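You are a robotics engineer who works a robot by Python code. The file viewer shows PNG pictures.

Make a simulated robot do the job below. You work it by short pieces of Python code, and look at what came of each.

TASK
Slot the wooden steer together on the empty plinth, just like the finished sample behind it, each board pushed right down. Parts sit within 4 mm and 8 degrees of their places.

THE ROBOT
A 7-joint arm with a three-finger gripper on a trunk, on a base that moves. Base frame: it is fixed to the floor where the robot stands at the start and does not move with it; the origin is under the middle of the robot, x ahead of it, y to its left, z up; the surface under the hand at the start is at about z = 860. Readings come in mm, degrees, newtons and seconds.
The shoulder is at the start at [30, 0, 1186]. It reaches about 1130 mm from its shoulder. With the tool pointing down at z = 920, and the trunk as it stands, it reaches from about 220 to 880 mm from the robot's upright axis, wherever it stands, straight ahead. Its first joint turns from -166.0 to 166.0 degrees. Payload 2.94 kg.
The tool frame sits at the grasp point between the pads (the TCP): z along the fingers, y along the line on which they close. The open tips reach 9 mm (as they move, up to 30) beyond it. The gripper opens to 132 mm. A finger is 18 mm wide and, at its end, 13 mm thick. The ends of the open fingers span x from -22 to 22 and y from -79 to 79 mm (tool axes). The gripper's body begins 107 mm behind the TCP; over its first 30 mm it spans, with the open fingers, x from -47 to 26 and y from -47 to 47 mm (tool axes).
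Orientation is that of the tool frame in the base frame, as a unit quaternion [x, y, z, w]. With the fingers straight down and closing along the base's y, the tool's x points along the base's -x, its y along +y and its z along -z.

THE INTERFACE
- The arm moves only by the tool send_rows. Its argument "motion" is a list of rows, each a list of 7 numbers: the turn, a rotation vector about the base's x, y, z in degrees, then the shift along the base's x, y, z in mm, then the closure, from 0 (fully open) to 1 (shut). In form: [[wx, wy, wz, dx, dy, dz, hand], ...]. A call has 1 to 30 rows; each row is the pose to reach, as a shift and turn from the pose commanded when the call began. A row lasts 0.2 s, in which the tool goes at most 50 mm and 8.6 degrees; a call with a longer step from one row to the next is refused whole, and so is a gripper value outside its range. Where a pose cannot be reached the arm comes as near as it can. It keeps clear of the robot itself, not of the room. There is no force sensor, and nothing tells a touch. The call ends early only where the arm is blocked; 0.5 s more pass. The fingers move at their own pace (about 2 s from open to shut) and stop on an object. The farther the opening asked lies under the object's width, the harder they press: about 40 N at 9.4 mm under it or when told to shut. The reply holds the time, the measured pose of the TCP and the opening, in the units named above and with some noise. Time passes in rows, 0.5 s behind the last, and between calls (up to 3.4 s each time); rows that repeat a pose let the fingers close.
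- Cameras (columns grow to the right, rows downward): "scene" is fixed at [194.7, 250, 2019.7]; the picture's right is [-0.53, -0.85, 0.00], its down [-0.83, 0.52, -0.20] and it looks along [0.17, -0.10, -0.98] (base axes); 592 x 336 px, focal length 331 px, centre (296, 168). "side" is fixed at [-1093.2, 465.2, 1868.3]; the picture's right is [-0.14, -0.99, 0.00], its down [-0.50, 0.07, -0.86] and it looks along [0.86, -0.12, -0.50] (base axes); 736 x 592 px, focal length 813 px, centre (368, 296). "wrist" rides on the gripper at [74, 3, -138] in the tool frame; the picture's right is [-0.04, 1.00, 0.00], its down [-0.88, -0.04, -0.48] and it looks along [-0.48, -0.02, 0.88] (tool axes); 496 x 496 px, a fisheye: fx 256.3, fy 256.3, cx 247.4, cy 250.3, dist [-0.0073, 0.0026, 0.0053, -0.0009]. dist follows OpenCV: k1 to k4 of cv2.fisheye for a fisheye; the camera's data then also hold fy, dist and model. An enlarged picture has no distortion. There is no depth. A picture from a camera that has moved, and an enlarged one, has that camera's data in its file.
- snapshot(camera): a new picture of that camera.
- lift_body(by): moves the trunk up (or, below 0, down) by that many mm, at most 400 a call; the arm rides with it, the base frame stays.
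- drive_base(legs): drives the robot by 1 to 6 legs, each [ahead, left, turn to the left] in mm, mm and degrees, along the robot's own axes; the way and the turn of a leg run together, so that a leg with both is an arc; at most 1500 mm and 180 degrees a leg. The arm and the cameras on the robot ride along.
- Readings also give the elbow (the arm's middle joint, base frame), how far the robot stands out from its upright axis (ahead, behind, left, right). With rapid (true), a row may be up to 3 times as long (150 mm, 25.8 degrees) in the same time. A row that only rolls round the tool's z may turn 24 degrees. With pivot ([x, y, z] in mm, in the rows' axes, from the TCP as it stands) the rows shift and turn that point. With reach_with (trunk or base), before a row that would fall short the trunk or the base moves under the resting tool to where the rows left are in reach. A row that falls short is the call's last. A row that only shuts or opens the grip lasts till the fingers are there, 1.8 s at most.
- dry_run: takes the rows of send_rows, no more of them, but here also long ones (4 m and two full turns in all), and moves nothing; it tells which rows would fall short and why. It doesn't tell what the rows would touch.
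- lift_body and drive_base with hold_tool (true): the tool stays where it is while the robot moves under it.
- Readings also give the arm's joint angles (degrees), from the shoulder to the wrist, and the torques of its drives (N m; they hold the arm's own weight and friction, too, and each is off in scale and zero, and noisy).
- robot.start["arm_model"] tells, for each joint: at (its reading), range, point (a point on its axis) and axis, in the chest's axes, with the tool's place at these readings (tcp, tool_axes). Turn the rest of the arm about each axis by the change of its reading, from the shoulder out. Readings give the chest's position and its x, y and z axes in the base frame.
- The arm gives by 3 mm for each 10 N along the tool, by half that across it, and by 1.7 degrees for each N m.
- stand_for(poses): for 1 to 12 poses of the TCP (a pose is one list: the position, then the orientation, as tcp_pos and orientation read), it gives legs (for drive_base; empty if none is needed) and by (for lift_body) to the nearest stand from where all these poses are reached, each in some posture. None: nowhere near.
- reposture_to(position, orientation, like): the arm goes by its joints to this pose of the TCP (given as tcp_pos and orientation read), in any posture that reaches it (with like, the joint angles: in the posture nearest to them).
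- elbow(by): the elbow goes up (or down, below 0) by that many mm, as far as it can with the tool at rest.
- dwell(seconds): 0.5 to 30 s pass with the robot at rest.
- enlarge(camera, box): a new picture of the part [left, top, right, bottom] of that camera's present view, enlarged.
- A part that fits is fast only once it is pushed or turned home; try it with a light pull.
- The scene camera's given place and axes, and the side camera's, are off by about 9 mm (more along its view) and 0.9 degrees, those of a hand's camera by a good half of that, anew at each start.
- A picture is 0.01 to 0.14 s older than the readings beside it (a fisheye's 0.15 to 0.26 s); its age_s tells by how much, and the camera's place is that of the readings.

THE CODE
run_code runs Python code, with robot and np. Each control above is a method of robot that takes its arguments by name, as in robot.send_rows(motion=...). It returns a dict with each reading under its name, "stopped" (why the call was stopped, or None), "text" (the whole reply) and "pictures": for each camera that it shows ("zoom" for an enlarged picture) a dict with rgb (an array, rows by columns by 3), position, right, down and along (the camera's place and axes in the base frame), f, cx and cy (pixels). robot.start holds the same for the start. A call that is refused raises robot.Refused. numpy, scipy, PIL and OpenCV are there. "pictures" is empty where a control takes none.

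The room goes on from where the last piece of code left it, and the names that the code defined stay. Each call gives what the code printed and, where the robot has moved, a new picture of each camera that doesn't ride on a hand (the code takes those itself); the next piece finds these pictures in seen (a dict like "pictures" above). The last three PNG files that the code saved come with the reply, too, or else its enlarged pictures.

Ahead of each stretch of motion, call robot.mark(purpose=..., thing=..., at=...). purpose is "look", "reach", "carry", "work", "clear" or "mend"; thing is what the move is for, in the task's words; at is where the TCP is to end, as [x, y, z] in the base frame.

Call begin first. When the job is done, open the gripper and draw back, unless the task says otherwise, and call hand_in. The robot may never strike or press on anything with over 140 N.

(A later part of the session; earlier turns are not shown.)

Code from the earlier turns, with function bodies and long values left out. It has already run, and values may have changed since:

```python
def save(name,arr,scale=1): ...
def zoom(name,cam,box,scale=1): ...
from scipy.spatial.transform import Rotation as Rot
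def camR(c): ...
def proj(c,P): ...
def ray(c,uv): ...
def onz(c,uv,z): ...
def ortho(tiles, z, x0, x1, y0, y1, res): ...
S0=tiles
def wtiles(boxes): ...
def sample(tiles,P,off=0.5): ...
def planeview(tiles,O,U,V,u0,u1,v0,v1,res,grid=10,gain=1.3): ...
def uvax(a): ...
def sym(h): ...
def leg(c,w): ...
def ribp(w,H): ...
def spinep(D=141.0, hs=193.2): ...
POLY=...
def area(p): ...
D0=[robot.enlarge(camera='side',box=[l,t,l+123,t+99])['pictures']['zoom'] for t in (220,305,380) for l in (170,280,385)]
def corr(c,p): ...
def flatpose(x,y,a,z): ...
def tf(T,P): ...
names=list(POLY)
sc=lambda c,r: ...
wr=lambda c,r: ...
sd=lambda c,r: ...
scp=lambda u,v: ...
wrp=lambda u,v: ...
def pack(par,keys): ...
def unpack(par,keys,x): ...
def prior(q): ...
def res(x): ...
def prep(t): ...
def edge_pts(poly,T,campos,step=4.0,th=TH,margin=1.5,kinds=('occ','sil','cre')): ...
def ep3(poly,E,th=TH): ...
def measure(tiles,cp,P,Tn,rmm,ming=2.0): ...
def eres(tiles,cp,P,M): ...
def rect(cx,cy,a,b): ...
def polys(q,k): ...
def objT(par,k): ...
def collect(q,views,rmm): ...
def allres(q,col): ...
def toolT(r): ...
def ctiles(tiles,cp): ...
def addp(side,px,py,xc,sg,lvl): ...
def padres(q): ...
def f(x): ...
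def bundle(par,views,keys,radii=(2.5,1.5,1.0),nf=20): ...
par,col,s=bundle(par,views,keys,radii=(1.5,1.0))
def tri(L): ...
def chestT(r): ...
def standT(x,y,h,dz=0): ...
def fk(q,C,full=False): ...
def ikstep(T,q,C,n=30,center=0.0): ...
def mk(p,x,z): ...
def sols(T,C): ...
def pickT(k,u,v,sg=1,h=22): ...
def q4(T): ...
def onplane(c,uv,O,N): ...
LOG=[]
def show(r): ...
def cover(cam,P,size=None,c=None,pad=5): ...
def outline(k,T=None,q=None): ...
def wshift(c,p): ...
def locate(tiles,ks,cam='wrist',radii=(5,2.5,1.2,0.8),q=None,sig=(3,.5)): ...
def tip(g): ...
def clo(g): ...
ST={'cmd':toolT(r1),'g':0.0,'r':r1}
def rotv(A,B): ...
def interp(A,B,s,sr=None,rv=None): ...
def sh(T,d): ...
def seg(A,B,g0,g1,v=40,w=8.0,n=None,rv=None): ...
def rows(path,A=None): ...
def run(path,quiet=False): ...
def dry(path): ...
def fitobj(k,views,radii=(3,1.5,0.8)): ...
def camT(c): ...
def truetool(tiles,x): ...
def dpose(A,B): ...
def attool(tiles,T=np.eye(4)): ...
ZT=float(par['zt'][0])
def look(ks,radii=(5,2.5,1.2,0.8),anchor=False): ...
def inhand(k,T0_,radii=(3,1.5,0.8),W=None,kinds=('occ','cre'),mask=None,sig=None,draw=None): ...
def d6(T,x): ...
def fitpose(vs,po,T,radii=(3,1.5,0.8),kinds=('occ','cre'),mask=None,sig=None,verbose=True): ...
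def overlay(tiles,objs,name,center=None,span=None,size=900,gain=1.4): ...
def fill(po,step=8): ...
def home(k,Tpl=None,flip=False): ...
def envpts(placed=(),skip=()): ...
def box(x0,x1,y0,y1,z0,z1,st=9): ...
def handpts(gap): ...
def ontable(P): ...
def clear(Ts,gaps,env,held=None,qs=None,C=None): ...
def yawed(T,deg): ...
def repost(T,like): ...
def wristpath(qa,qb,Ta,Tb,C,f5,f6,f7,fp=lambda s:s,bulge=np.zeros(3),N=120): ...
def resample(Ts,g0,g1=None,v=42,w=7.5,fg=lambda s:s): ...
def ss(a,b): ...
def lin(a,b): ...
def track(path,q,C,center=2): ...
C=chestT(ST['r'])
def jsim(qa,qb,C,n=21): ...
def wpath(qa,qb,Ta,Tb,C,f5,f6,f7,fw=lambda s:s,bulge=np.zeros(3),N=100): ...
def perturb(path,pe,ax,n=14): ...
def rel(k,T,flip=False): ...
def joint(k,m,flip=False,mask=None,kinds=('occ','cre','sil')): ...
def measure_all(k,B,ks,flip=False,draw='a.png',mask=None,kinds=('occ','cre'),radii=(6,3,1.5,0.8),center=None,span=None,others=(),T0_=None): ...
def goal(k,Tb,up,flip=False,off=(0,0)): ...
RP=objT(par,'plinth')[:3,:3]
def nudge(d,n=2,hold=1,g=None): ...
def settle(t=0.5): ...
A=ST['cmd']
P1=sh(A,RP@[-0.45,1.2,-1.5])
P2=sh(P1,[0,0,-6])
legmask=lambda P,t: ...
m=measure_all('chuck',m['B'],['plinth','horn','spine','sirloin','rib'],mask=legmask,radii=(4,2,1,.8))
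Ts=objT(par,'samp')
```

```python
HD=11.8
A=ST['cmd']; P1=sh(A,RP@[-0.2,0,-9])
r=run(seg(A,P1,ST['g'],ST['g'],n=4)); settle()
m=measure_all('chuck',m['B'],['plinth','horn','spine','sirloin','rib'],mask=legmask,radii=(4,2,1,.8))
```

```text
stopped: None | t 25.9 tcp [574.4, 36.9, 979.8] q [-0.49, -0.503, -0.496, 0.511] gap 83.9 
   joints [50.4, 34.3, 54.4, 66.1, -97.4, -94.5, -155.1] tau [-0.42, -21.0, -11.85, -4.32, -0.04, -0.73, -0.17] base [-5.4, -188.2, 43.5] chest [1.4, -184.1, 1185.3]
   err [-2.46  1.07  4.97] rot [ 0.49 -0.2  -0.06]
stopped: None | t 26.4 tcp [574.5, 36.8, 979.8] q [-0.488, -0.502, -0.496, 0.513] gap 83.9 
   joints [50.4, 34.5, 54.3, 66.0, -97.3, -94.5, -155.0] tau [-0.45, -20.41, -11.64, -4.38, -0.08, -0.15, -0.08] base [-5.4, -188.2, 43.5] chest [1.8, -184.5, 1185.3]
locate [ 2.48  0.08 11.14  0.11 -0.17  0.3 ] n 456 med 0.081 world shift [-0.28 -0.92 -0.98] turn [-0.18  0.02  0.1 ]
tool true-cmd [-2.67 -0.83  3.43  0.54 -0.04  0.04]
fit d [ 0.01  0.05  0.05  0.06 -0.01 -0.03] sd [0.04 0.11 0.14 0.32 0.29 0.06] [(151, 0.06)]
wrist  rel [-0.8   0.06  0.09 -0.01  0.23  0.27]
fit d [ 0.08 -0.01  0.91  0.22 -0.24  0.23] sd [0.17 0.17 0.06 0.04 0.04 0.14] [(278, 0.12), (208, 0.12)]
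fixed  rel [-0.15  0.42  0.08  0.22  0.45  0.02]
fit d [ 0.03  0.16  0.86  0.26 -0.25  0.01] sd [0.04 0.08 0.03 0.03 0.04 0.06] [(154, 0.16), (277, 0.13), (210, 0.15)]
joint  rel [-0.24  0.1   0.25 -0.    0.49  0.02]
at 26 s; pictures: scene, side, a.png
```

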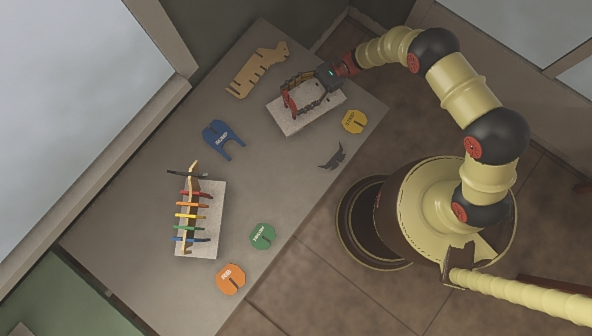

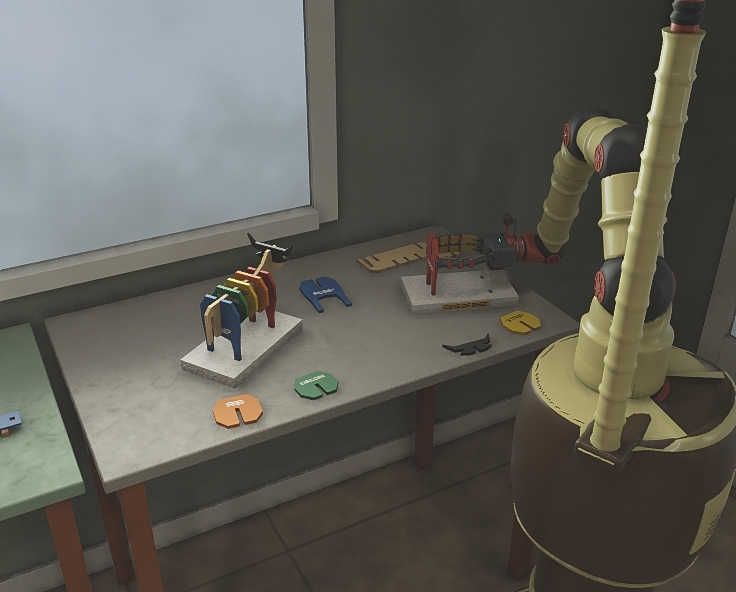

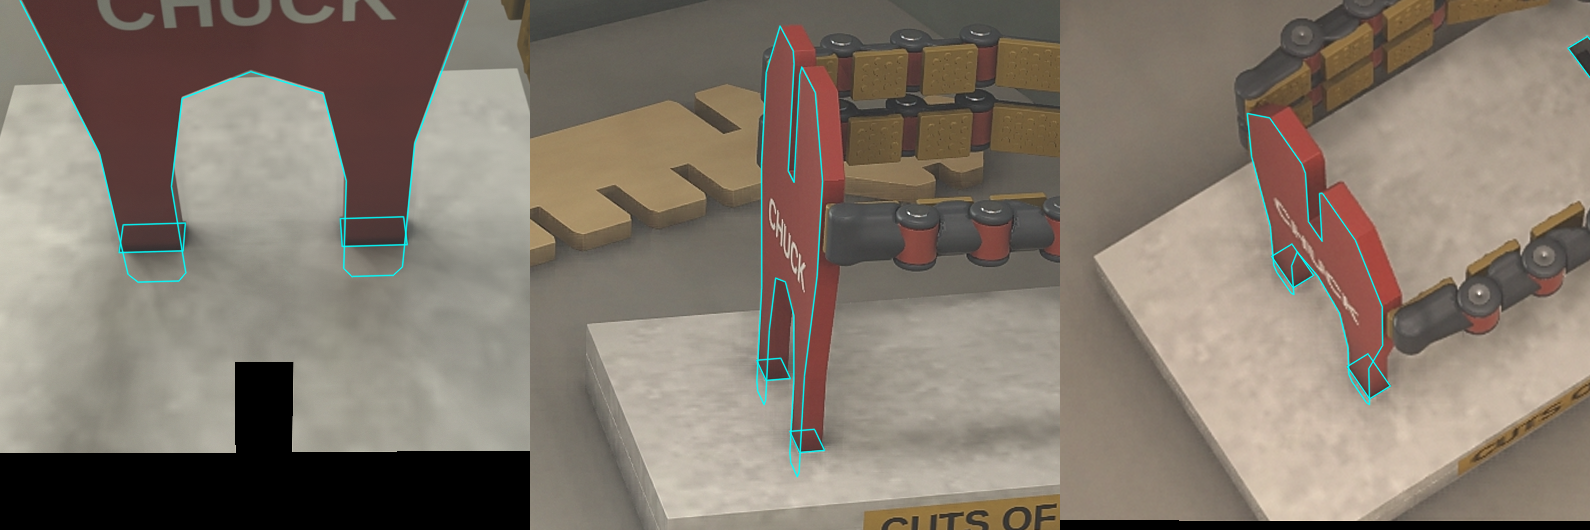

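```python
def force(r,r0):
    """outer force on the TCP from the change of the joint torques"""
    F,p,a=fk(r['joint angles'],chestT(r),True); J=np.cross(a,(F[:3,3]+F[:3,2]*22-p)/1000)
    dt=np.array(r['joint torques'])-np.array(r0['joint torques']); w=np.array([.5,1,1,1.5,5,5,0])
    return np.linalg.lstsq(J*w[:,None],-dt*w,rcond=None)[0]
rfree=[l for l in LOG if l.get('clock')==25.0][0]; print('press',force(ST['r'],rfree))
r=nudge([0,0,5],n=2,hold=0); r=settle(); print('pull',force(r,rfree))
m=measure_all('chuck',m['B'],['plinth','horn','spine','sirloin','rib'],mask=legmask,radii=(4,2,1,.8))
```

```text
press [-1.48 -2.02  9.69]
stopped: None | t 27.3 tcp [574.1, 37.0, 982.5] q [-0.49, -0.503, -0.495, 0.511] gap 83.9 
   joints [50.4, 33.8, 54.4, 66.5, -97.5, -94.3, -155.0] tau [0.07, -23.95, -13.84, -5.23, 0.76, -3.09, -0.04] base [-5.4, -188.2, 43.5] chest [2.1, -183.8, 1184.5]
   err [-2.76  1.17  2.67] rot [ 0.43 -0.14  0.  ]
stopped: None | t 27.8 tcp [574.2, 37.0, 982.3] q [-0.49, -0.503, -0.495, 0.512] gap 83.9 
   joints [50.4, 33.8, 54.4, 66.5, -97.5, -94.4, -155.0] tau [0.31, -24.4, -13.99, -5.11, 0.74, -3.0, -0.12] base [-5.4, -188.2, 43.5] chest [2.2, -183.8, 1184.5]
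pull [ 0.38 -1.05 -0.02]
locate [ 1.57  0.91 10.08  0.08 -0.03  0.41] n 453 med 0.086 world shift [-1.15 -2.29 -1.18] turn [-0.22  0.06 -0.07]
tool true-cmd [-3.04 -0.44  0.66  0.26 -0.02  0.06]
fit d [-0.03  0.01 -0.01 -0.03 -0.15  0.03] sd [0.04 0.11 0.13 0.31 0.29 0.06] [(151, 0.05)]
wrist  rel [-0.64 -0.34  2.21 -0.   -0.09  0.13]
fit d [ 0.18 -0.04  1.01  0.3  -0.1   0.29] sd [0.18 0.17 0.06 0.04 0.04 0.14] [(278, 0.12), (216, 0.13)]
fixed  rel [0.01 0.19 2.17 0.29 0.22 0.04]
fit d [ 0.02  0.22  0.93  0.35 -0.1   0.01] sd [0.04 0.09 0.03 0.03 0.04 0.06] [(154, 0.2), (277, 0.12), (212, 0.15)]
joint  rel [-0.12 -0.3   2.43  0.01  0.26  0.03]
at 28 s; pictures: scene, side, a.png
```

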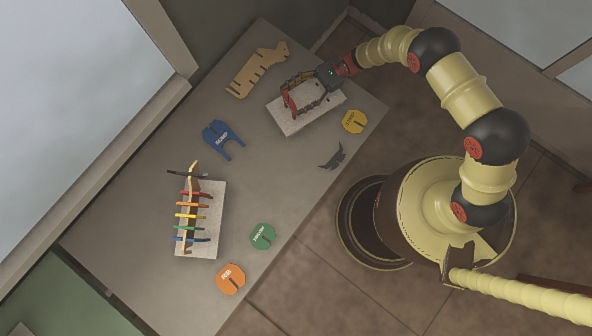

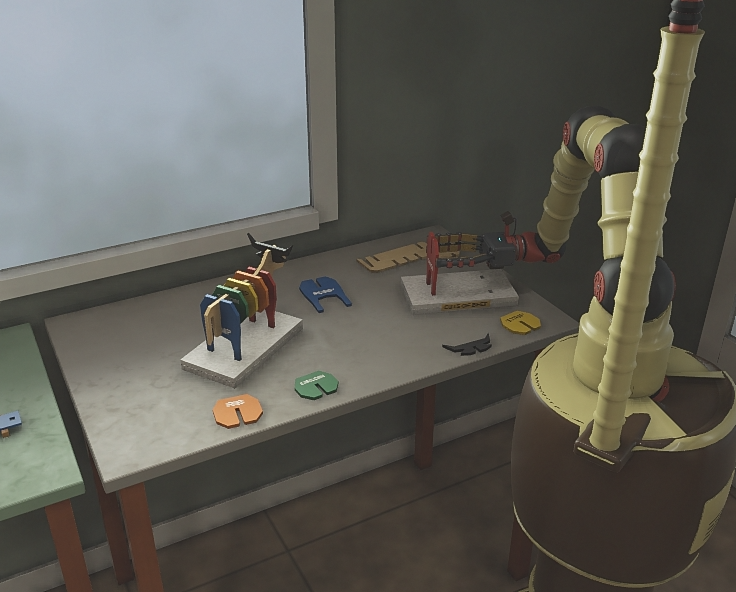

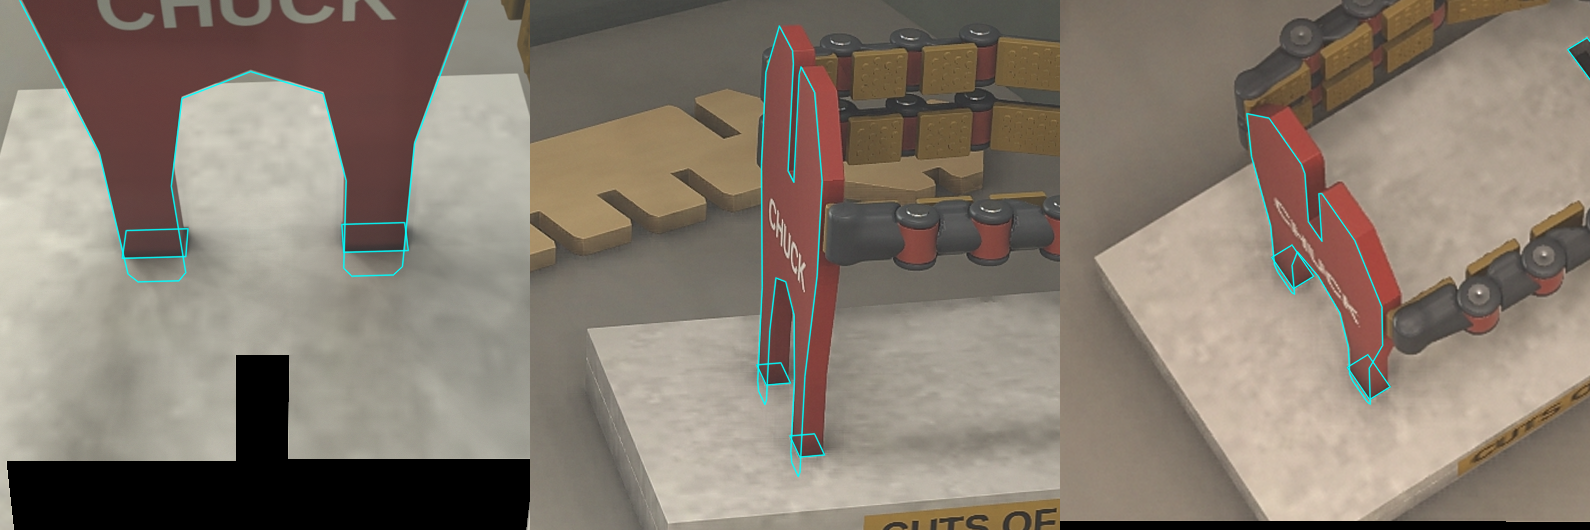

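```python
robot.mark(purpose='work',thing='CHUCK board',at=list(map(float,(home('chuck')@np.linalg.inv(m['B']))[:3,3])))
A=ST['cmd']; P1=sh(A,RP@[0.1,0,11.5]); P2=sh(A,RP@[0.1,0.2,5.5])
r=run(seg(A,P1,ST['g'],ST['g'],n=2)+[(P1,ST['g'])]+seg(P1,P2,ST['g'],ST['g'],n=3)); f=force(r,rfree); print('force',f)
if abs(f[2])<4 and r['tcp_pos'][2]<989.3:
    r=nudge([0,0,-16.5],n=6,hold=1); print('force',force(r,rfree)); r=settle(); print('force',force(r,rfree))
    m=measure_all('chuck',m['B'],['plinth','horn','spine','sirloin','rib'],mask=legmask,radii=(6,3,1.5,.8))
```

```text
stopped: None | t 29.3 tcp [575.1, 34.6, 991.5] q [-0.488, -0.502, -0.496, 0.514] gap 83.9 
   joints [50.4, 33.2, 54.2, 66.6, -97.4, -94.8, -154.2] tau [-0.25, -18.58, -11.01, -4.3, -0.15, 1.8, -0.25] base [-5.4, -188.2, 43.5] chest [-0.5, -184.0, 1185.1]
   err [-1.96 -1.14  6.17] rot [ 0.83 -0.08  0.17]
force [-4.46 -2.36 15.53]
at 29 s; pictures: scene, side
```

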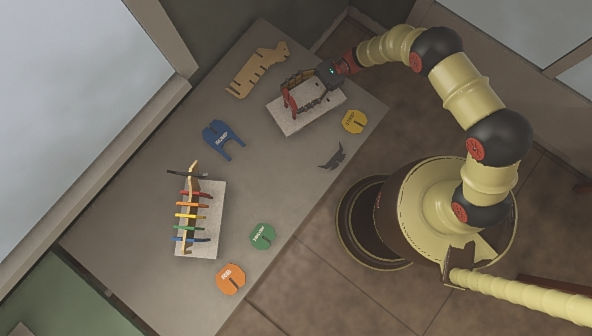

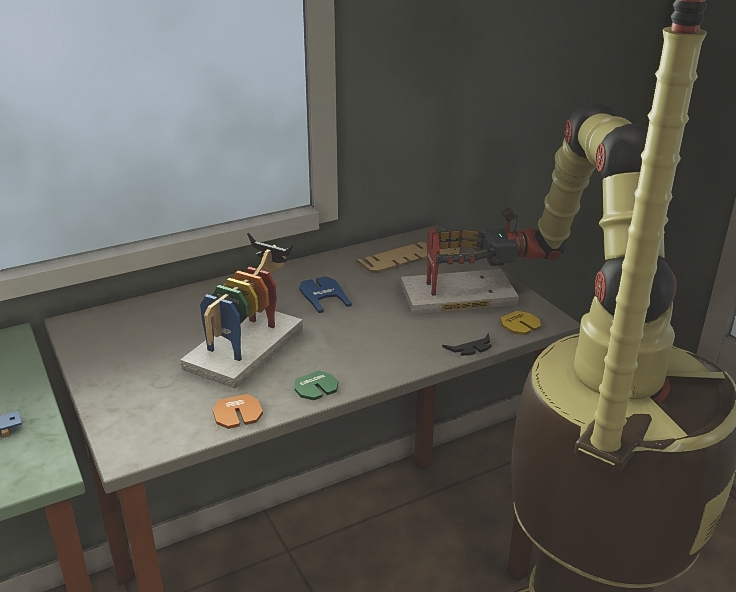

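```python
m=measure_all('chuck',m['B'],['plinth','horn','spine','sirloin','rib'],radii=(6,3,1.5,.8))
```

```text
locate [ 1.5   0.38 10.66  0.19 -0.05  0.33] n 455 med 0.091 world shift [-1.23 -1.52 -0.98] turn [-0.11 -0.01 -0.03]
tool true-cmd [-2.83 -1.98  4.92  0.67 -0.04  0.11]
fit d [-0.01 -0.01  0.01 -0.26 -0.05  0.01] sd [0.03 0.11 0.13 0.16 0.24 0.05] [(168, 0.05)]
wrist  rel [ 0.58  0.06 12.14  0.03  0.06  0.14]
fit d [ 0.32 -0.1   0.94  0.52 -0.04  0.24] sd [0.16 0.16 0.06 0.04 0.04 0.12] [(308, 0.12), (233, 0.14)]
fixed  rel [ 0.9   0.67 12.05  0.27  0.58  0.09]
fit d [ 0.04  0.19  0.83  0.56 -0.06 -0.01] sd [0.04 0.08 0.02 0.03 0.04 0.05] [(171, 0.15), (309, 0.12), (233, 0.17)]
joint  rel [ 0.74  0.1  12.34  0.02  0.62  0.08]
at 29 s; pictures: a.png
```

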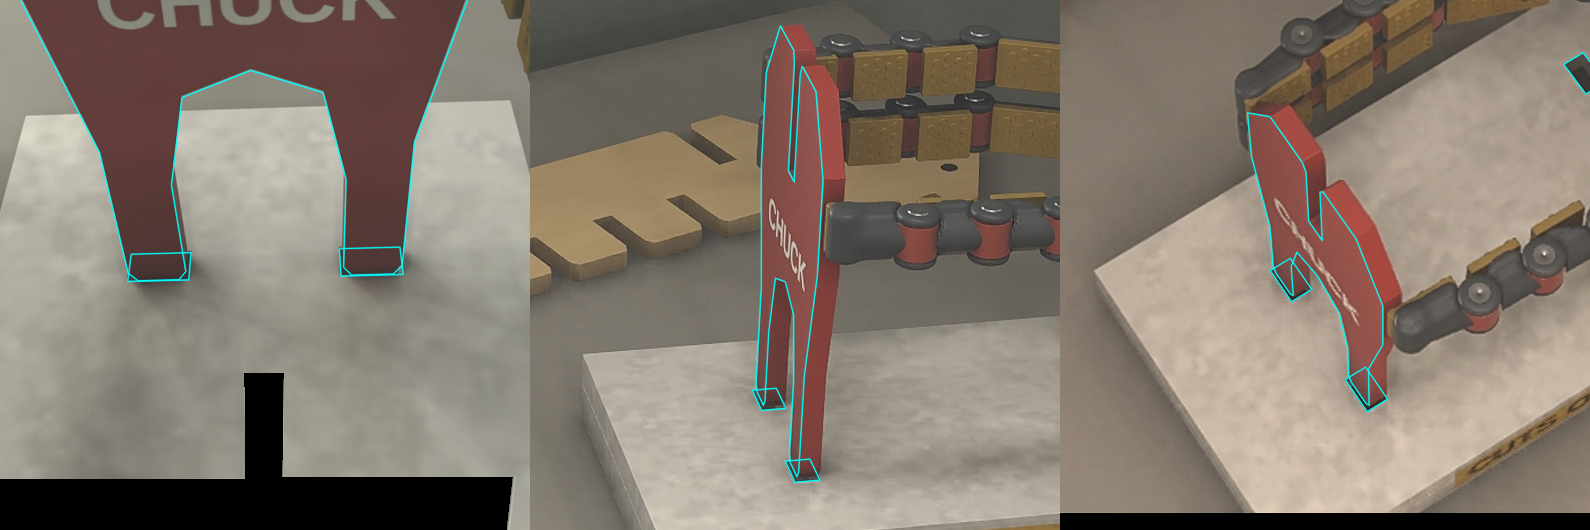

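```python
robot.mark(purpose='mend',thing='CHUCK board',at=list(map(float,(home('chuck')@np.linalg.inv(m['B']))[:3,3])))
A=ST['cmd']; P1=sh(A,RP@[-0.5,0,3.8]); P2=sh(A,RP@[-1.1,0,3.3]); P3=sh(A,RP@[-1.1,0,0.5]); g=ST['g']
r=run([(P1,g),(P2,g)]+seg(P2,P3,g,g,n=2)+[(P3,g)]); f=force(r,rfree); print('force',f)
if abs(f[2])<4 and r['tcp_pos'][2]<989.8:
    robot.mark(purpose='work',thing='CHUCK board',at=list(map(float,(home('chuck')@np.linalg.inv(m['B']))[:3,3])))
    r=nudge([0.2,0,-17],n=6,hold=1); print('force',force(r,rfree)); r=settle(); print('force',force(r,rfree))
    m=measure_all('chuck',m['B'],['plinth','horn','spine','sirloin','rib'],mask=legmask,radii=(8,4,2,1,.8))
```

```text
stopped: None | t 30.6 tcp [574.6, 37.6, 987.3] q [-0.491, -0.503, -0.494, 0.511] gap 83.9 
   joints [50.4, 33.0, 54.4, 66.9, -97.4, -94.3, -154.5] tau [0.98, -23.93, -14.35, -5.48, 0.79, -3.11, -0.11] base [-5.4, -188.2, 43.5] chest [3.1, -184.0, 1184.1]
   err [-2.44  0.76  1.47] rot [ 0.31 -0.03  0.  ]
force [ 0.3   0.38 -0.31]
stopped: None | t 32.1 tcp [574.7, 35.9, 978.4] q [-0.485, -0.501, -0.498, 0.516] gap 83.9 
   joints [50.3, 35.4, 54.2, 65.1, -97.1, -95.1, -154.9] tau [-0.51, -14.94, -8.32, -3.3, -0.79, 5.76, -0.32] base [-5.5, -188.2, 43.5] chest [-1.7, -186.7, 1186.2]
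   err [-2.35 -0.74  9.57] rot [ 1.29 -0.19  0.29]
force [-8.35 -3.86 28.16]
stopped: None | t 32.6 tcp [574.9, 36.3, 978.3] q [-0.484, -0.501, -0.499, 0.516] gap 83.9 
   joints [50.3, 35.5, 54.1, 65.0, -97.1, -95.1, -154.9] tau [0.34, -14.39, -8.31, -3.48, -0.77, 6.18, -0.17] base [-5.4, -188.2, 43.5] chest [-1.9, -186.7, 1186.0]
force [-9.18 -2.48 29.44]
locate [ 2.7   1.82 11.49  0.08 -0.11  0.4 ] n 454 med 0.09 world shift [-0.1  -1.38 -2.7 ] turn [-0.21  0.08  0.  ]
tool true-cmd [-2.13 -1.85  8.77  1.15 -0.22  0.19]
fit d [-0.22  0.4   0.45 -0.2   0.16 -0.42] sd [0.04 0.12 0.14 0.35 0.3  0.06] [(143, 0.06)]
wrist  rel [-0.63  0.38  0.09 -0.19  0.34  0.38]
fit d [ 0.12 -0.08  0.83  0.17 -0.18  0.27] sd [0.18 0.17 0.06 0.04 0.04 0.14] [(275, 0.11), (204, 0.13)]
fixed  rel [-0.    0.83  0.    0.08  0.51  0.2 ]
fit d [ 0.01  0.14  0.77  0.21 -0.19  0.02] sd [0.04 0.09 0.03 0.03 0.04 0.06] [(140, 0.16), (276, 0.12), (206, 0.14)]
joint  rel [-0.11  0.43  0.22 -0.16  0.55  0.19]
at 33 s; pictures: scene, side, a.png
```

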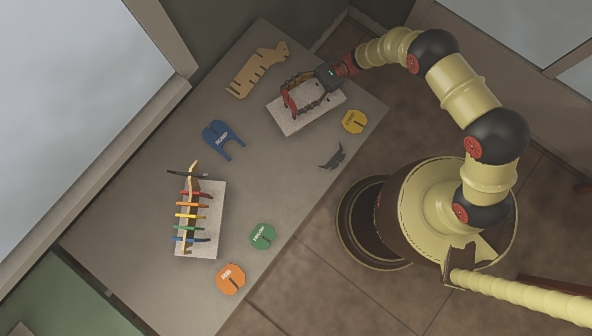

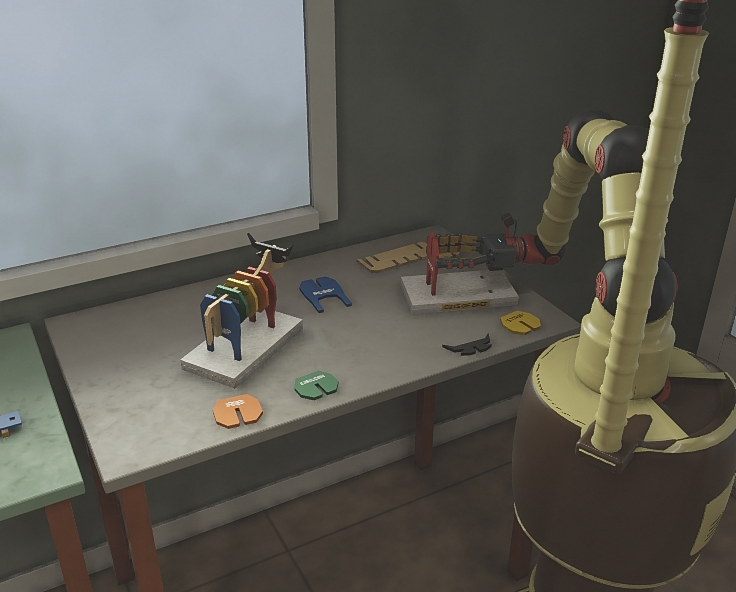

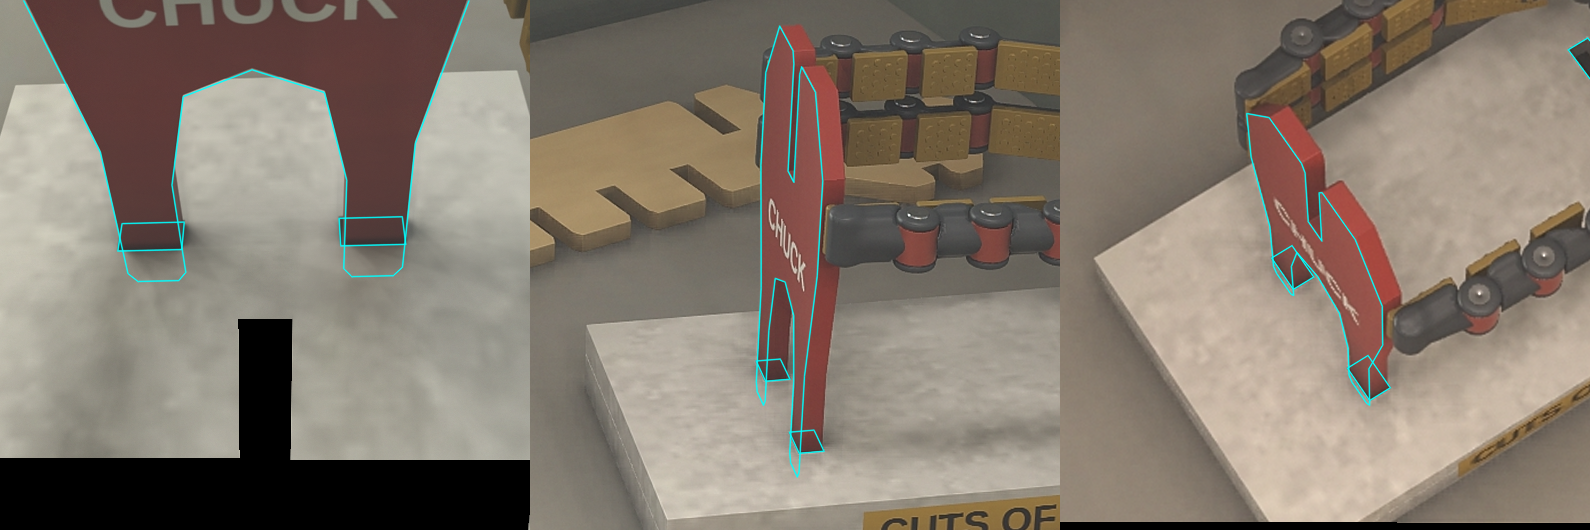

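```python
r=nudge([0,0,9.6],n=3,hold=0); r=settle(); print('pull',force(r,rfree))
m=measure_all('chuck',m['B'],['plinth','horn','spine','sirloin','rib'],mask=legmask,radii=(4,2,1,.8))
```

```text
stopped: None | t 33.7 tcp [575.0, 36.5, 977.9] q [-0.49, -0.503, -0.496, 0.511] gap 83.9 
   joints [50.4, 34.1, 54.5, 66.2, -97.4, -94.3, -155.1] tau [0.83, -23.92, -13.66, -5.09, 0.54, -2.6, 0.07] base [-5.3, -188.2, 43.5] chest [2.4, -184.2, 1185.0]
   err [-2.05 -0.14 -0.53] rot [ 0.49 -0.2  -0.06]
stopped: None | t 34.2 tcp [574.8, 36.5, 977.9] q [-0.491, -0.504, -0.495, 0.51] gap 83.9 
   joints [50.4, 34.0, 54.6, 66.2, -97.3, -94.3, -155.1] tau [0.78, -24.27, -13.8, -5.03, 0.58, -3.16, -0.02] base [-5.4, -188.2, 43.5] chest [2.5, -184.2, 1185.1]
pull [ 1.08  0.13 -0.24]
locate [ 3.99  4.43  8.94  0.94 -0.12  0.31] n 289 med 0.266 world shift [ 1.21 -4.85 -3.87] turn [0.65 0.03 0.01]
tool true-cmd [-2.55 -2.83 -0.2   1.16 -0.   -0.08]
fit d [ 0.   -0.04 -0.03 -0.14  0.    0.04] sd [0.04 0.11 0.14 0.32 0.29 0.05] [(151, 0.05)]
wrist  rel [ 0.44 -0.3   0.69 -0.37  0.22  0.12]
fit d [ 0.09 -0.47 -0.46 -0.62 -0.2   0.36] sd [0.2  0.18 0.07 0.04 0.04 0.15] [(276, 0.1), (206, 0.12)]
fixed  rel [ 0.72  0.22  0.23 -0.01 -0.4  -0.08]
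fit d [-0.02 -0.38 -0.49 -0.56 -0.21  0.03] sd [0.04 0.08 0.03 0.03 0.04 0.06] [(153, 0.11), (275, 0.12), (208, 0.14)]
joint  rel [ 0.62 -0.29  0.32 -0.34 -0.35 -0.09]
at 34 s; pictures: scene, side, a.png
```

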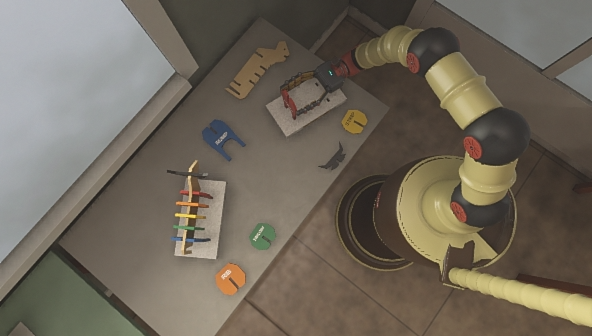

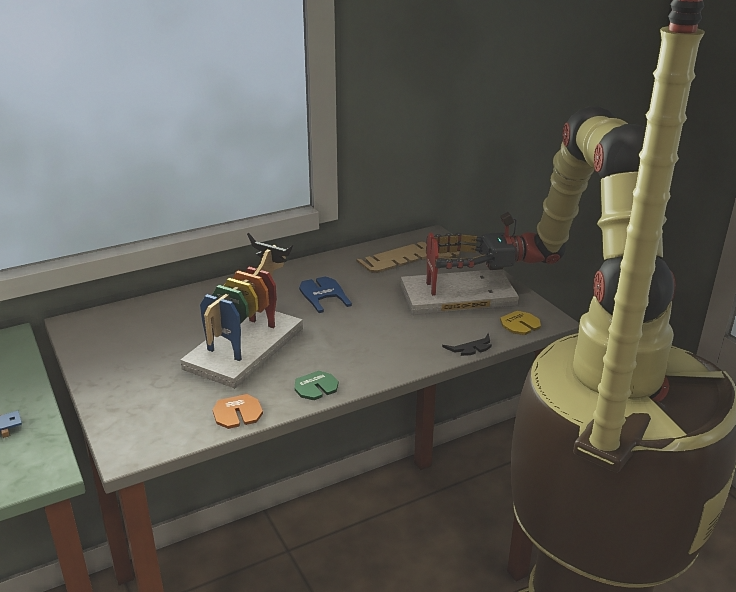

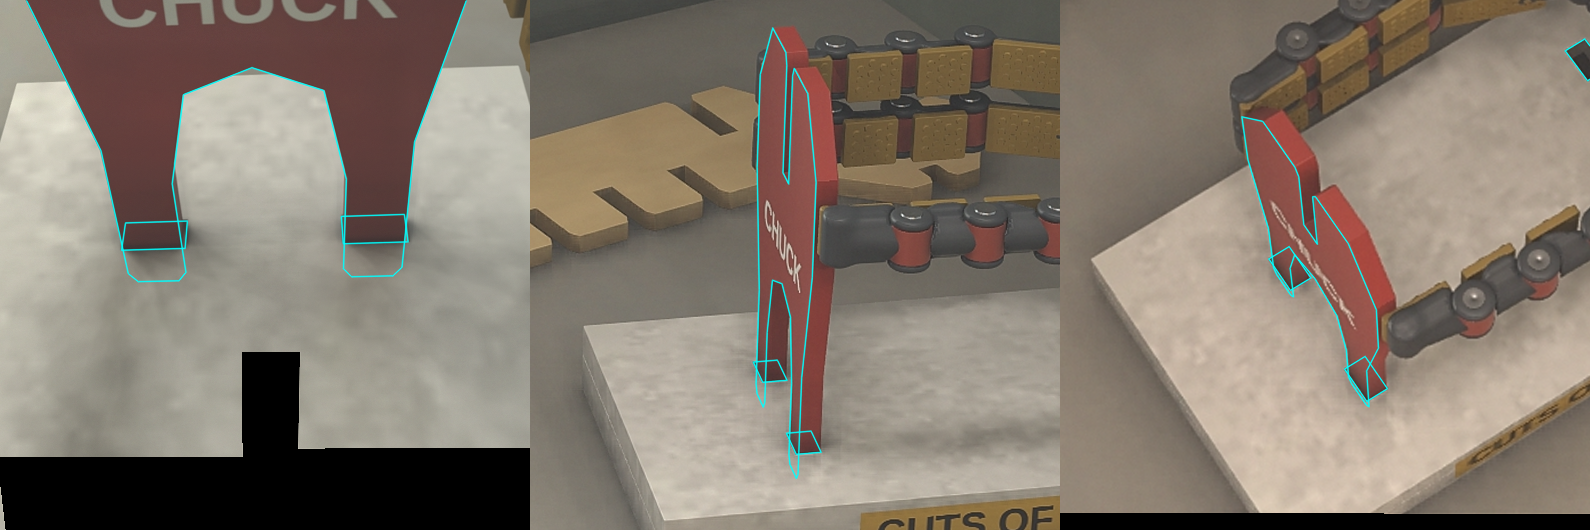

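```python
r=nudge([0,0,1.8],n=1,hold=0); r=settle(); print('pull',force(r,rfree))
m=measure_all('chuck',m['B'],['plinth','horn','spine','sirloin','rib'],mask=legmask,radii=(8,4,2,1,.8))
```

```text
stopped: None | t 35.5 tcp [574.9, 36.8, 981.6] q [-0.49, -0.502, -0.495, 0.512] gap 83.9 
   joints [50.4, 34.0, 54.5, 66.2, -97.3, -94.4, -154.9] tau [1.41, -23.96, -14.14, -4.88, 0.72, -2.85, -0.02] base [-5.4, -188.2, 43.5] chest [2.3, -184.1, 1185.1]
   err [-2.15  0.16  1.37] rot [ 0.54 -0.03  0.  ]
stopped: None | t 36.0 tcp [574.9, 36.8, 981.6] q [-0.49, -0.503, -0.495, 0.512] gap 83.9 
   joints [50.4, 33.9, 54.5, 66.2, -97.3, -94.4, -154.9] tau [1.12, -24.4, -14.33, -5.55, 0.7, -2.91, -0.04] base [-5.4, -188.2, 43.5] chest [2.3, -184.1, 1185.1]
pull [0.16 0.98 0.24]
locate [ 4.08 -0.24 10.51  0.06 -0.14  0.37] n 456 med 0.083 world shift [ 1.36 -1.3  -0.47] turn [-0.24  0.07  0.04]
tool true-cmd [-2.52 -0.88 -0.61  0.31  0.04 -0.05]
fit d [-0.01  0.04  0.07  0.01 -0.14  0.01] sd [0.04 0.11 0.13 0.31 0.29 0.06] [(153, 0.05)]
wrist  rel [ 0.12 -0.36  1.76 -0.43 -0.63  0.  ]
fit d [ 0.18 -0.08  0.94  0.31 -0.07  0.26] sd [0.2  0.18 0.06 0.04 0.04 0.15] [(276, 0.11), (208, 0.13)]
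fixed  rel [ 0.69  0.13  1.69 -0.17 -0.32 -0.06]
fit d [ 0.03  0.18  0.87  0.36 -0.07  0.  ] sd [0.04 0.08 0.03 0.03 0.04 0.06] [(153, 0.19), (277, 0.11), (206, 0.14)]
joint  rel [ 0.56 -0.33  1.95 -0.42 -0.27 -0.07]
at 36 s; pictures: scene, side, a.png
```

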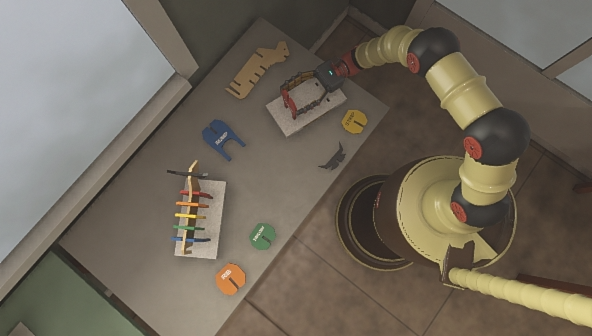

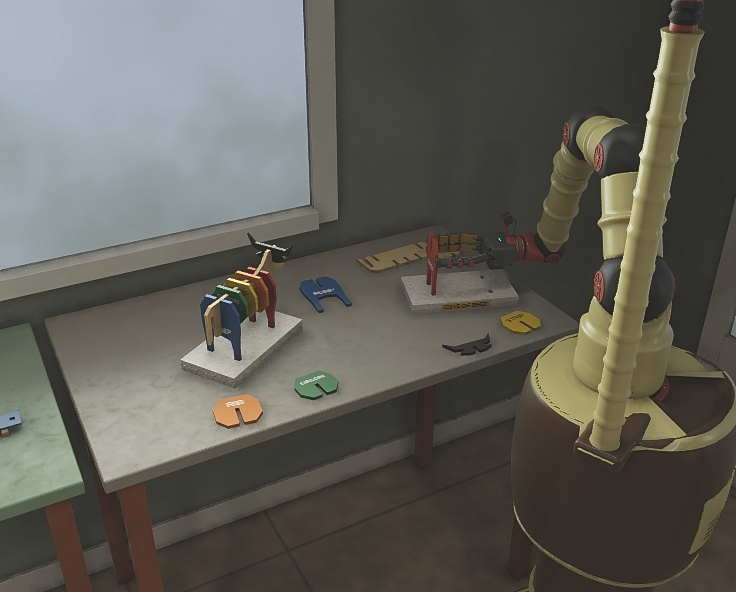

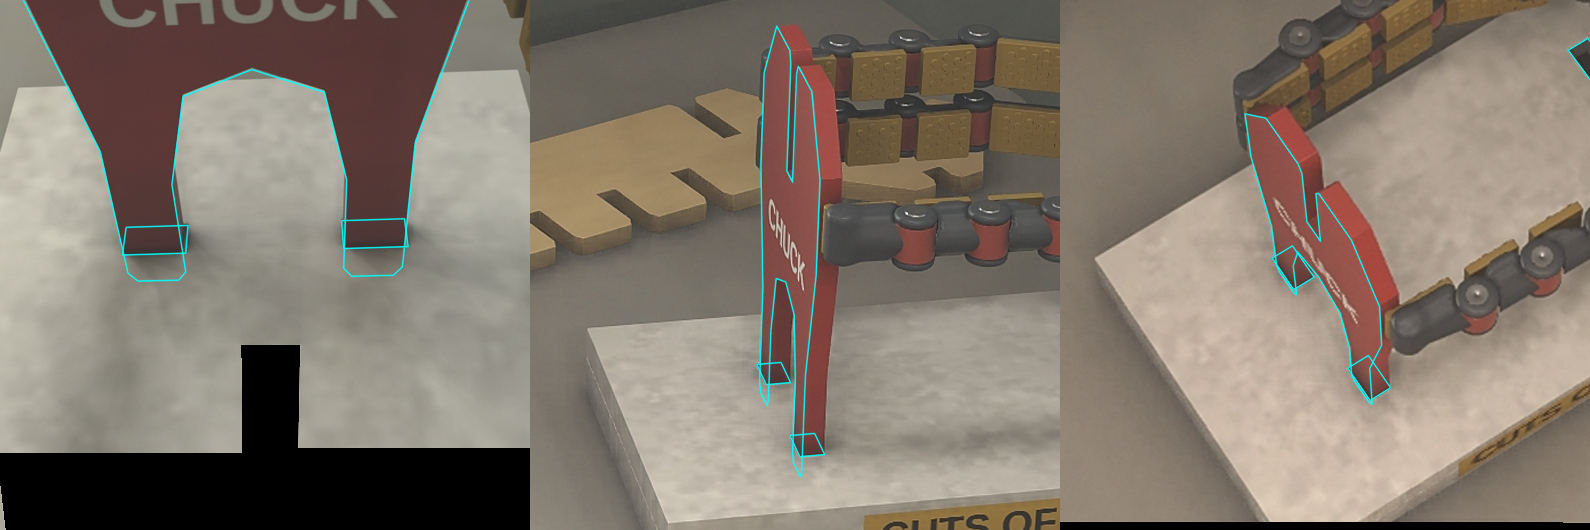

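```python
A=ST['cmd']; g=ST['g']; P1=sh(A,RP@[0.2,0,-2.8]); P2=sh(P1,RP@[45,0,12])
run([(P1,g),(P1,g),(P1,g)],quiet=True)
robot.mark(purpose='clear',thing='CHUCK board',at=list(map(float,P2[:3,3])))
r=run([(P1,clo(102))]+seg(P1,P2,clo(102),clo(108),n=2))
def check(k,flip=False,vm=17,radii=(4,2,0.9),T0_=None,draw=None,mask=None):
    po=POLY[k]*par['scale'][0]; H=home(k,flip=flip) if T0_ is None else T0_; D=cover('side',outline(k,H)); S=cover('scene',outline(k,H))
    T,rr=fitpose([(D,par['side']),(S,par['scene'])],po,H,radii=radii,kinds=('occ','cre','sil'),mask=mask or (lambda P,t:P[:,1]>vm),verbose=False)
    print(k,'rel',rel(k,T,flip),[(len(a),round(float(np.median(np.abs(a))),2)) for a in rr])
    if draw: save(draw,np.hstack([overlay(ctiles(t,par[c]),[(po,T)],None,size=650) for t,c in((D,'side'),(S,'scene')) if len(t)]))
    return T
TC=check('chuck',draw='a.png')
```

```text
stopped: None | t 38.5 tcp [575.7, -7.0, 990.4] q [-0.492, -0.505, -0.494, 0.509] gap 107.7 
   joints [54.7, 33.4, 53.9, 66.0, -101.3, -96.1, -154.0] tau [1.33, -23.67, -14.16, -5.58, 0.73, -2.9, -0.19] base [-5.4, -188.2, 43.5] chest [2.7, -184.1, 1184.8]
   err [-2.22  1.55  0.97] rot [ 0.03 -0.21 -0.05]
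chuck rel [ 0.6  -0.01  0.06  0.09 -0.06 -0.25] [(287, 0.1), (219, 0.11)]
at 39 s; pictures: scene, side, a.png
```

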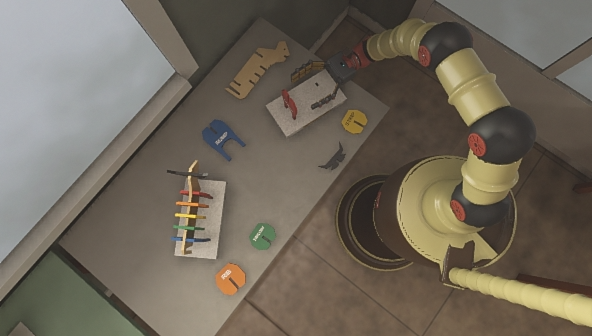

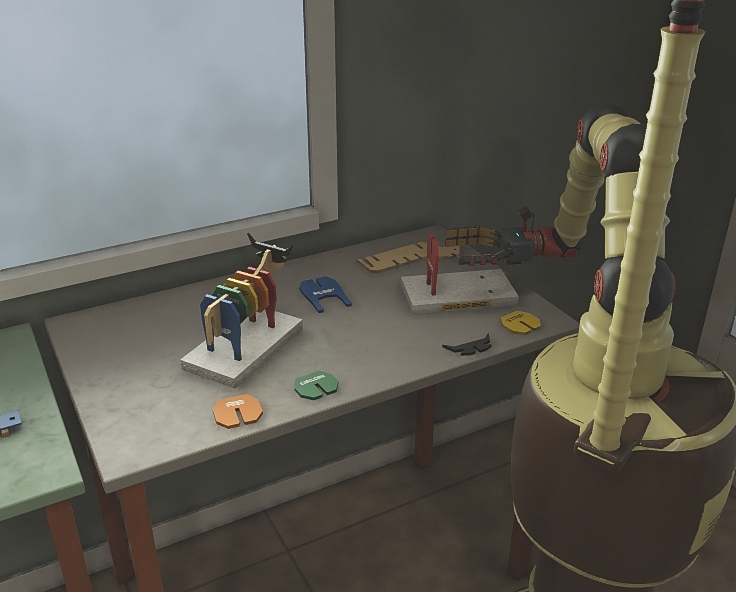

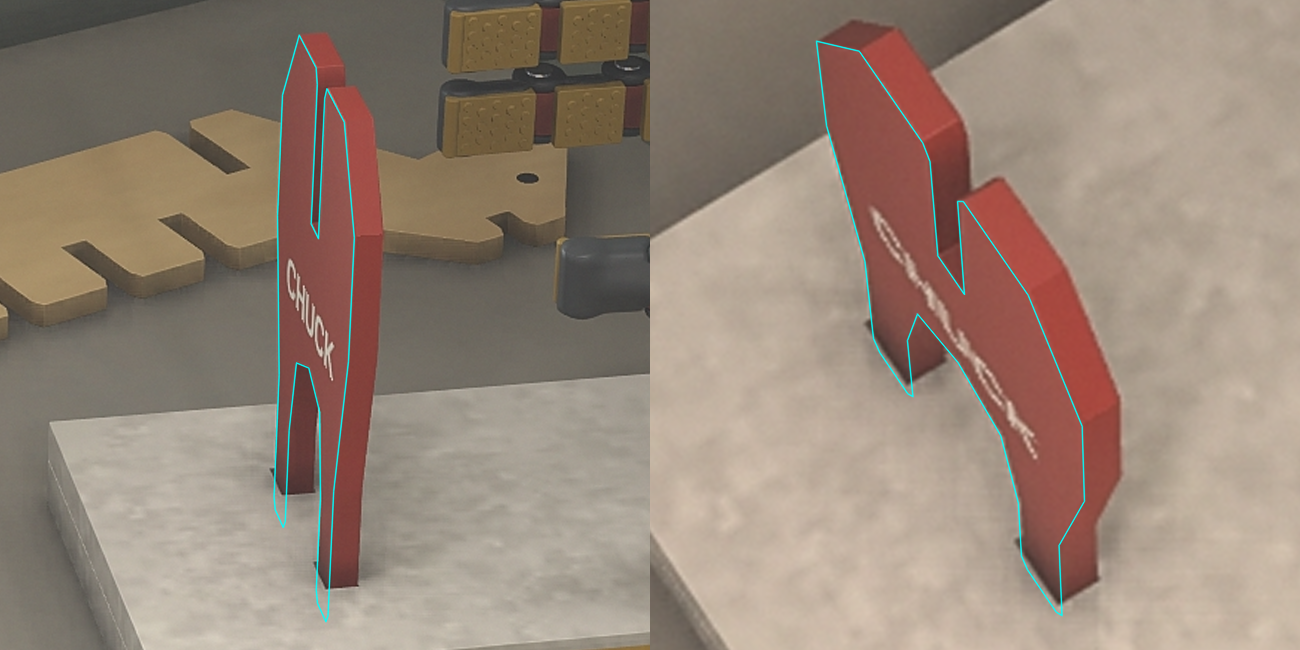

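```python
def scan(path,ax,i0,i1,pes=(-3,-2,-1,0,1,2,3)):
    """tilt the rows around the wrist's straight posture and see which tilts the arm accepts"""
    ok=[]
    for pe in pes:
        t=robot.dry_run(motion=rows(pert(path,pe,ax,i0,i1)))['text']
        if t.startswith('every'): ok.append(pe)
        elif pe==0: print(t)
    print('ok',ok); return ok
def pert(path,pe,ax,i0,i1):
    out=[]
    for i,(T,g) in enumerate(path):
        a=pe*np.sin(np.pi*np.clip((i+1-i0)/(i1-i0),0,1)); T2=T.copy(); T2[:3,:3]=Rot.from_rotvec(np.asarray(ax)*np.radians(a)).as_matrix()@T[:3,:3]; out.append((T2,g))
    return out
def cross_info(Ts,qs,path):
    i=int(np.argmin(np.abs(np.array(qs)[:,5]))); T=Ts[i]; j=int(np.argmin([np.linalg.norm(p[0][:3,3]-T[:3,3])+300*np.linalg.norm(rotv(p[0],T)) for p in path]))
    a=fk(qs[i],C,True)[2][3]; ax=np.cross(a,T[:3,2]); return ax/np.linalg.norm(ax),j+1
def table(Ts,qs,k=10): print(np.c_[np.round(np.array(qs[::k])),np.round(np.array([T[:3,3] for T in Ts[::k]]))])
C=chestT(ST['r']); qa=np.array(ST['r']['joint angles'])
G=pickT('rump',0,105); G[2,3]=ZT+tip(96)+0.3; H=sh(G,[0,0,150])
qb,e=ikstep(H,[7,50,11,55,0,59,-157],C); print(qb,e); qb[4]=0
env=envpts(['chuck'])
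Ts,qs=wpath(qa,qb,ST['cmd'],H,C,ss(0.05,.55),lin(0.12,1),ss(0,.6),fw=lambda s:s**1.5,bulge=np.array([-110,-60,110.]))
table(Ts,qs); clear(Ts[::2],108,env,None,qs[::2],C)
path=resample(Ts,ST['g'],clo(110),v=46,w=8); print(len(path))
```

```text
[   5.65   53.42    6.52   48.93   -0.17   71.09 -157.08] 0.0001055972733400549
[[  55.   33.   54.   66. -101.  -96. -154.  578.   -9.  989.]
 [  55.   28.   49.   79.  -98.  -96. -154.  561.   -8. 1041.]
 [  54.   22.   44.   90.  -79.  -81. -155.  634.  -13. 1061.]
 [  51.   17.   40.   98.  -51.  -62. -156.  717.  -69. 1076.]
 [  45.   13.   35.  104.  -22.  -43. -156.  740. -122. 1075.]
 [  38.   12.   30.  107.   -3.  -24. -157.  717. -100. 1054.]
 [  31.   14.   25.  105.    0.   -5. -157.  681.  -16. 1034.]
 [  23.   18.   21.  100.    0.   14. -157.  649.   69. 1021.]
 [  16.   26.   16.   90.    0.   33. -157.  629.  149. 1017.]
 [  10.   37.   11.   74.    0.   52. -157.  627.  230. 1022.]
 [   6.   53.    7.   49.    0.   71. -157.  652.  323. 1032.]]
{'hand-plinth': (57.1, 0), 'hand-chuck*': (3.3, 39)}
24
at 39 s; pictures: none, as the robot has not moved
```

```python
def lifted(Ts,qs,xs,hs,C):
    from scipy.interpolate import PchipInterpolator
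    f=PchipInterpolator(xs,hs); Ts2=[sh(T,[0,0,float(f(s))]) for T,s in zip(Ts,np.linspace(0,1,len(Ts)))]; return Ts2
Ts,qs=wpath(qa,qb,ST['cmd'],H,C,ss(0.08,.58),lin(0.12,1),ss(0,.6),fw=lambda s:s**1.3,bulge=np.array([-120,-10,110.]))
Ts=lifted(Ts,qs,[0,.15,.35,.6,.78,1],[0,20,10,45,60,0],C)
table(Ts,qs); clear(Ts[::2],110,env,None,qs[::2],C)
H2=sh(G,[0,0,13])
path=resample(Ts,ST['g'],clo(110),v=46,w=8); path+=seg(H,sh(G,[0,0,25]),clo(110),clo(110),v=44)+[(H2,clo(110))]; print(len(path))
clear([p[0] for p in path[-5:]],110,env)
ax,j=cross_info(Ts,qs,path); print(ax,j); ok=scan(path,ax,j-6,j+6)
```

```text
[[  55.   33.   54.   66. -101.  -96. -154.  578.   -9.  989.]
 [  53.   27.   49.   80. -101.  -96. -154.  536.   18. 1060.]
 [  48.   20.   44.   92.  -87.  -81. -155.  577.   52. 1077.]
 [  43.   15.   40.  100.  -60.  -62. -156.  661.   47. 1091.]
 [  36.   11.   35.  105.  -30.  -43. -156.  711.   17. 1105.]
 [  29.   11.   30.  105.   -7.  -24. -157.  707.   27. 1109.]
 [  22.   14.   25.  102.    0.   -5. -157.  678.   90. 1104.]
 [  16.   19.   21.   95.    0.   14. -157.  650.  154. 1098.]
 [  12.   28.   16.   85.    0.   33. -157.  634.  209. 1090.]
 [   8.   39.   11.   71.    0.   52. -157.  633.  262. 1068.]
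 [   6.   53.    7.   49.    0.   71. -157.  652.  323. 1032.]]
{'hand-plinth': (57.1, 0), 'hand-chuck*': (19.3, 5)}
27
{'hand-table': (17.6, 4), 'hand-wall': (46.8, 4)}
[-0.71 -0.3  -0.64] 17
ok [0, 1, 2, 3]
at 39 s; pictures: scene, side
```

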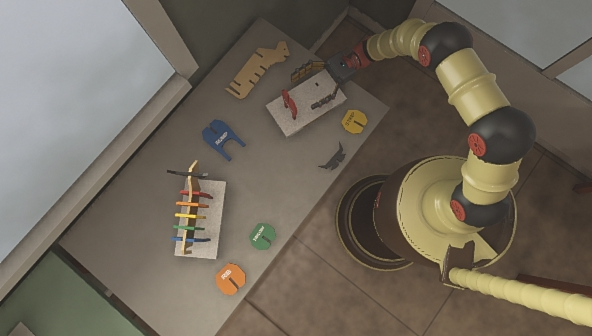

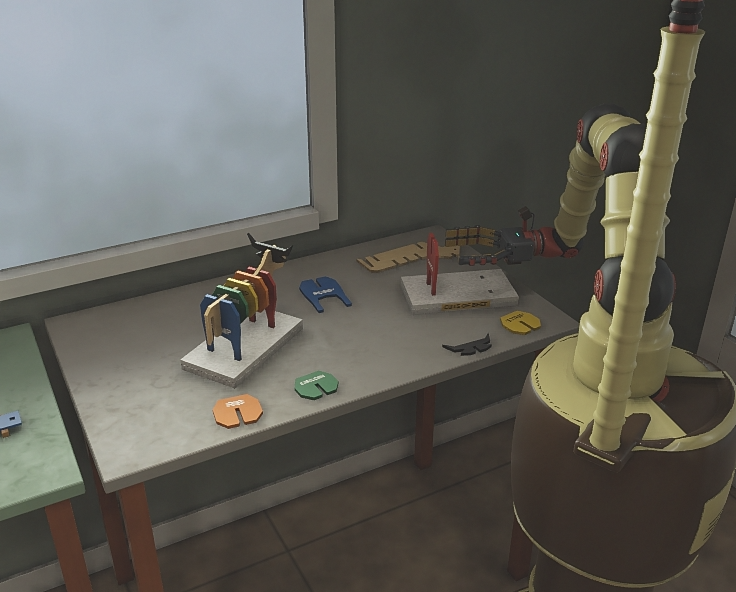

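```python
Ts,qs=wpath(qa,qb,ST['cmd'],H,C,ss(0.08,.58),lin(0.12,1),ss(0,.6),fw=lambda s:s**1.4,bulge=np.array([-100,-35,110.]))
Ts=lifted(Ts,qs,[0,.15,.35,.6,.78,1],[0,30,15,50,65,0],C)
clear(Ts[::2],110,env,None,qs[::2],C)
H2=sh(G,[0,0,16])
path=resample(Ts,ST['g'],clo(108),v=46,w=8); path+=seg(H,sh(G,[0,0,28]),clo(108),clo(108),v=44)+[(H2,clo(108))]; print(len(path))
ax,j=cross_info(Ts,qs,path); ok=scan(path,ax,j-6,j+6,pes=(-2,-1,0,1,2,3,4))
if len(ok)>=3:
    robot.mark(purpose='reach',thing='RUMP board',at=list(map(float,G[:3,3])))
    r=run(pert(path,float(np.mean(ok)),ax,j-6,j+6)); settle()
    S1=cover('scene',outline('rump')); D2=cover('side',outline('rump'))
    W,T=look(['rump'],radii=(8,4,2,1,.8))
    save('a.png',robot.snapshot(camera='wrist')['pictures']['wrist']['rgb'],1.6)
```

```text
{'hand-plinth': (57.1, 0), 'hand-chuck*': (35.1, 4)}
28
ok [0, 1, 2, 3]
stopped: None | t 46.1 tcp [654.3, 324.9, 901.1] q [0.991, 0.133, 0.001, 0.0] gap 107.7 
   joints [6.0, 54.6, 20.6, 42.9, 0.1, 61.6, -157.8] tau [0.54, -31.7, -18.3, -9.58, -0.2, 0.13, 0.02] base [-5.4, -188.2, 43.5] chest [2.5, -180.0, 1185.2]
   err [2.43 1.6  2.76] rot [ 0.01 -0.11  0.27]
stopped: None | t 46.7 tcp [654.3, 324.9, 901.1] q [0.991, 0.133, 0.001, 0.0] gap 107.7 
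   joints [6.0, 54.6, 20.6, 42.9, 0.1, 61.6, -157.8] tau [0.44, -32.37, -18.17, -9.54, -0.18, 0.1, 0.03] base [-5.4, -188.2, 43.5] chest [2.5, -179.9, 1185.2]
locate [ 1.79 -1.16 12.96  0.12  0.02  0.37] n 105 med 0.04 world shift [-0.94  0.76 -1.25] turn [-0.14  0.15 -0.01]
true [652.42 324.18 900.39] true-cmd [ 0.55  0.88  2.05 -0.22 -0.    0.21]
at 47 s; pictures: scene, side, a.png
```

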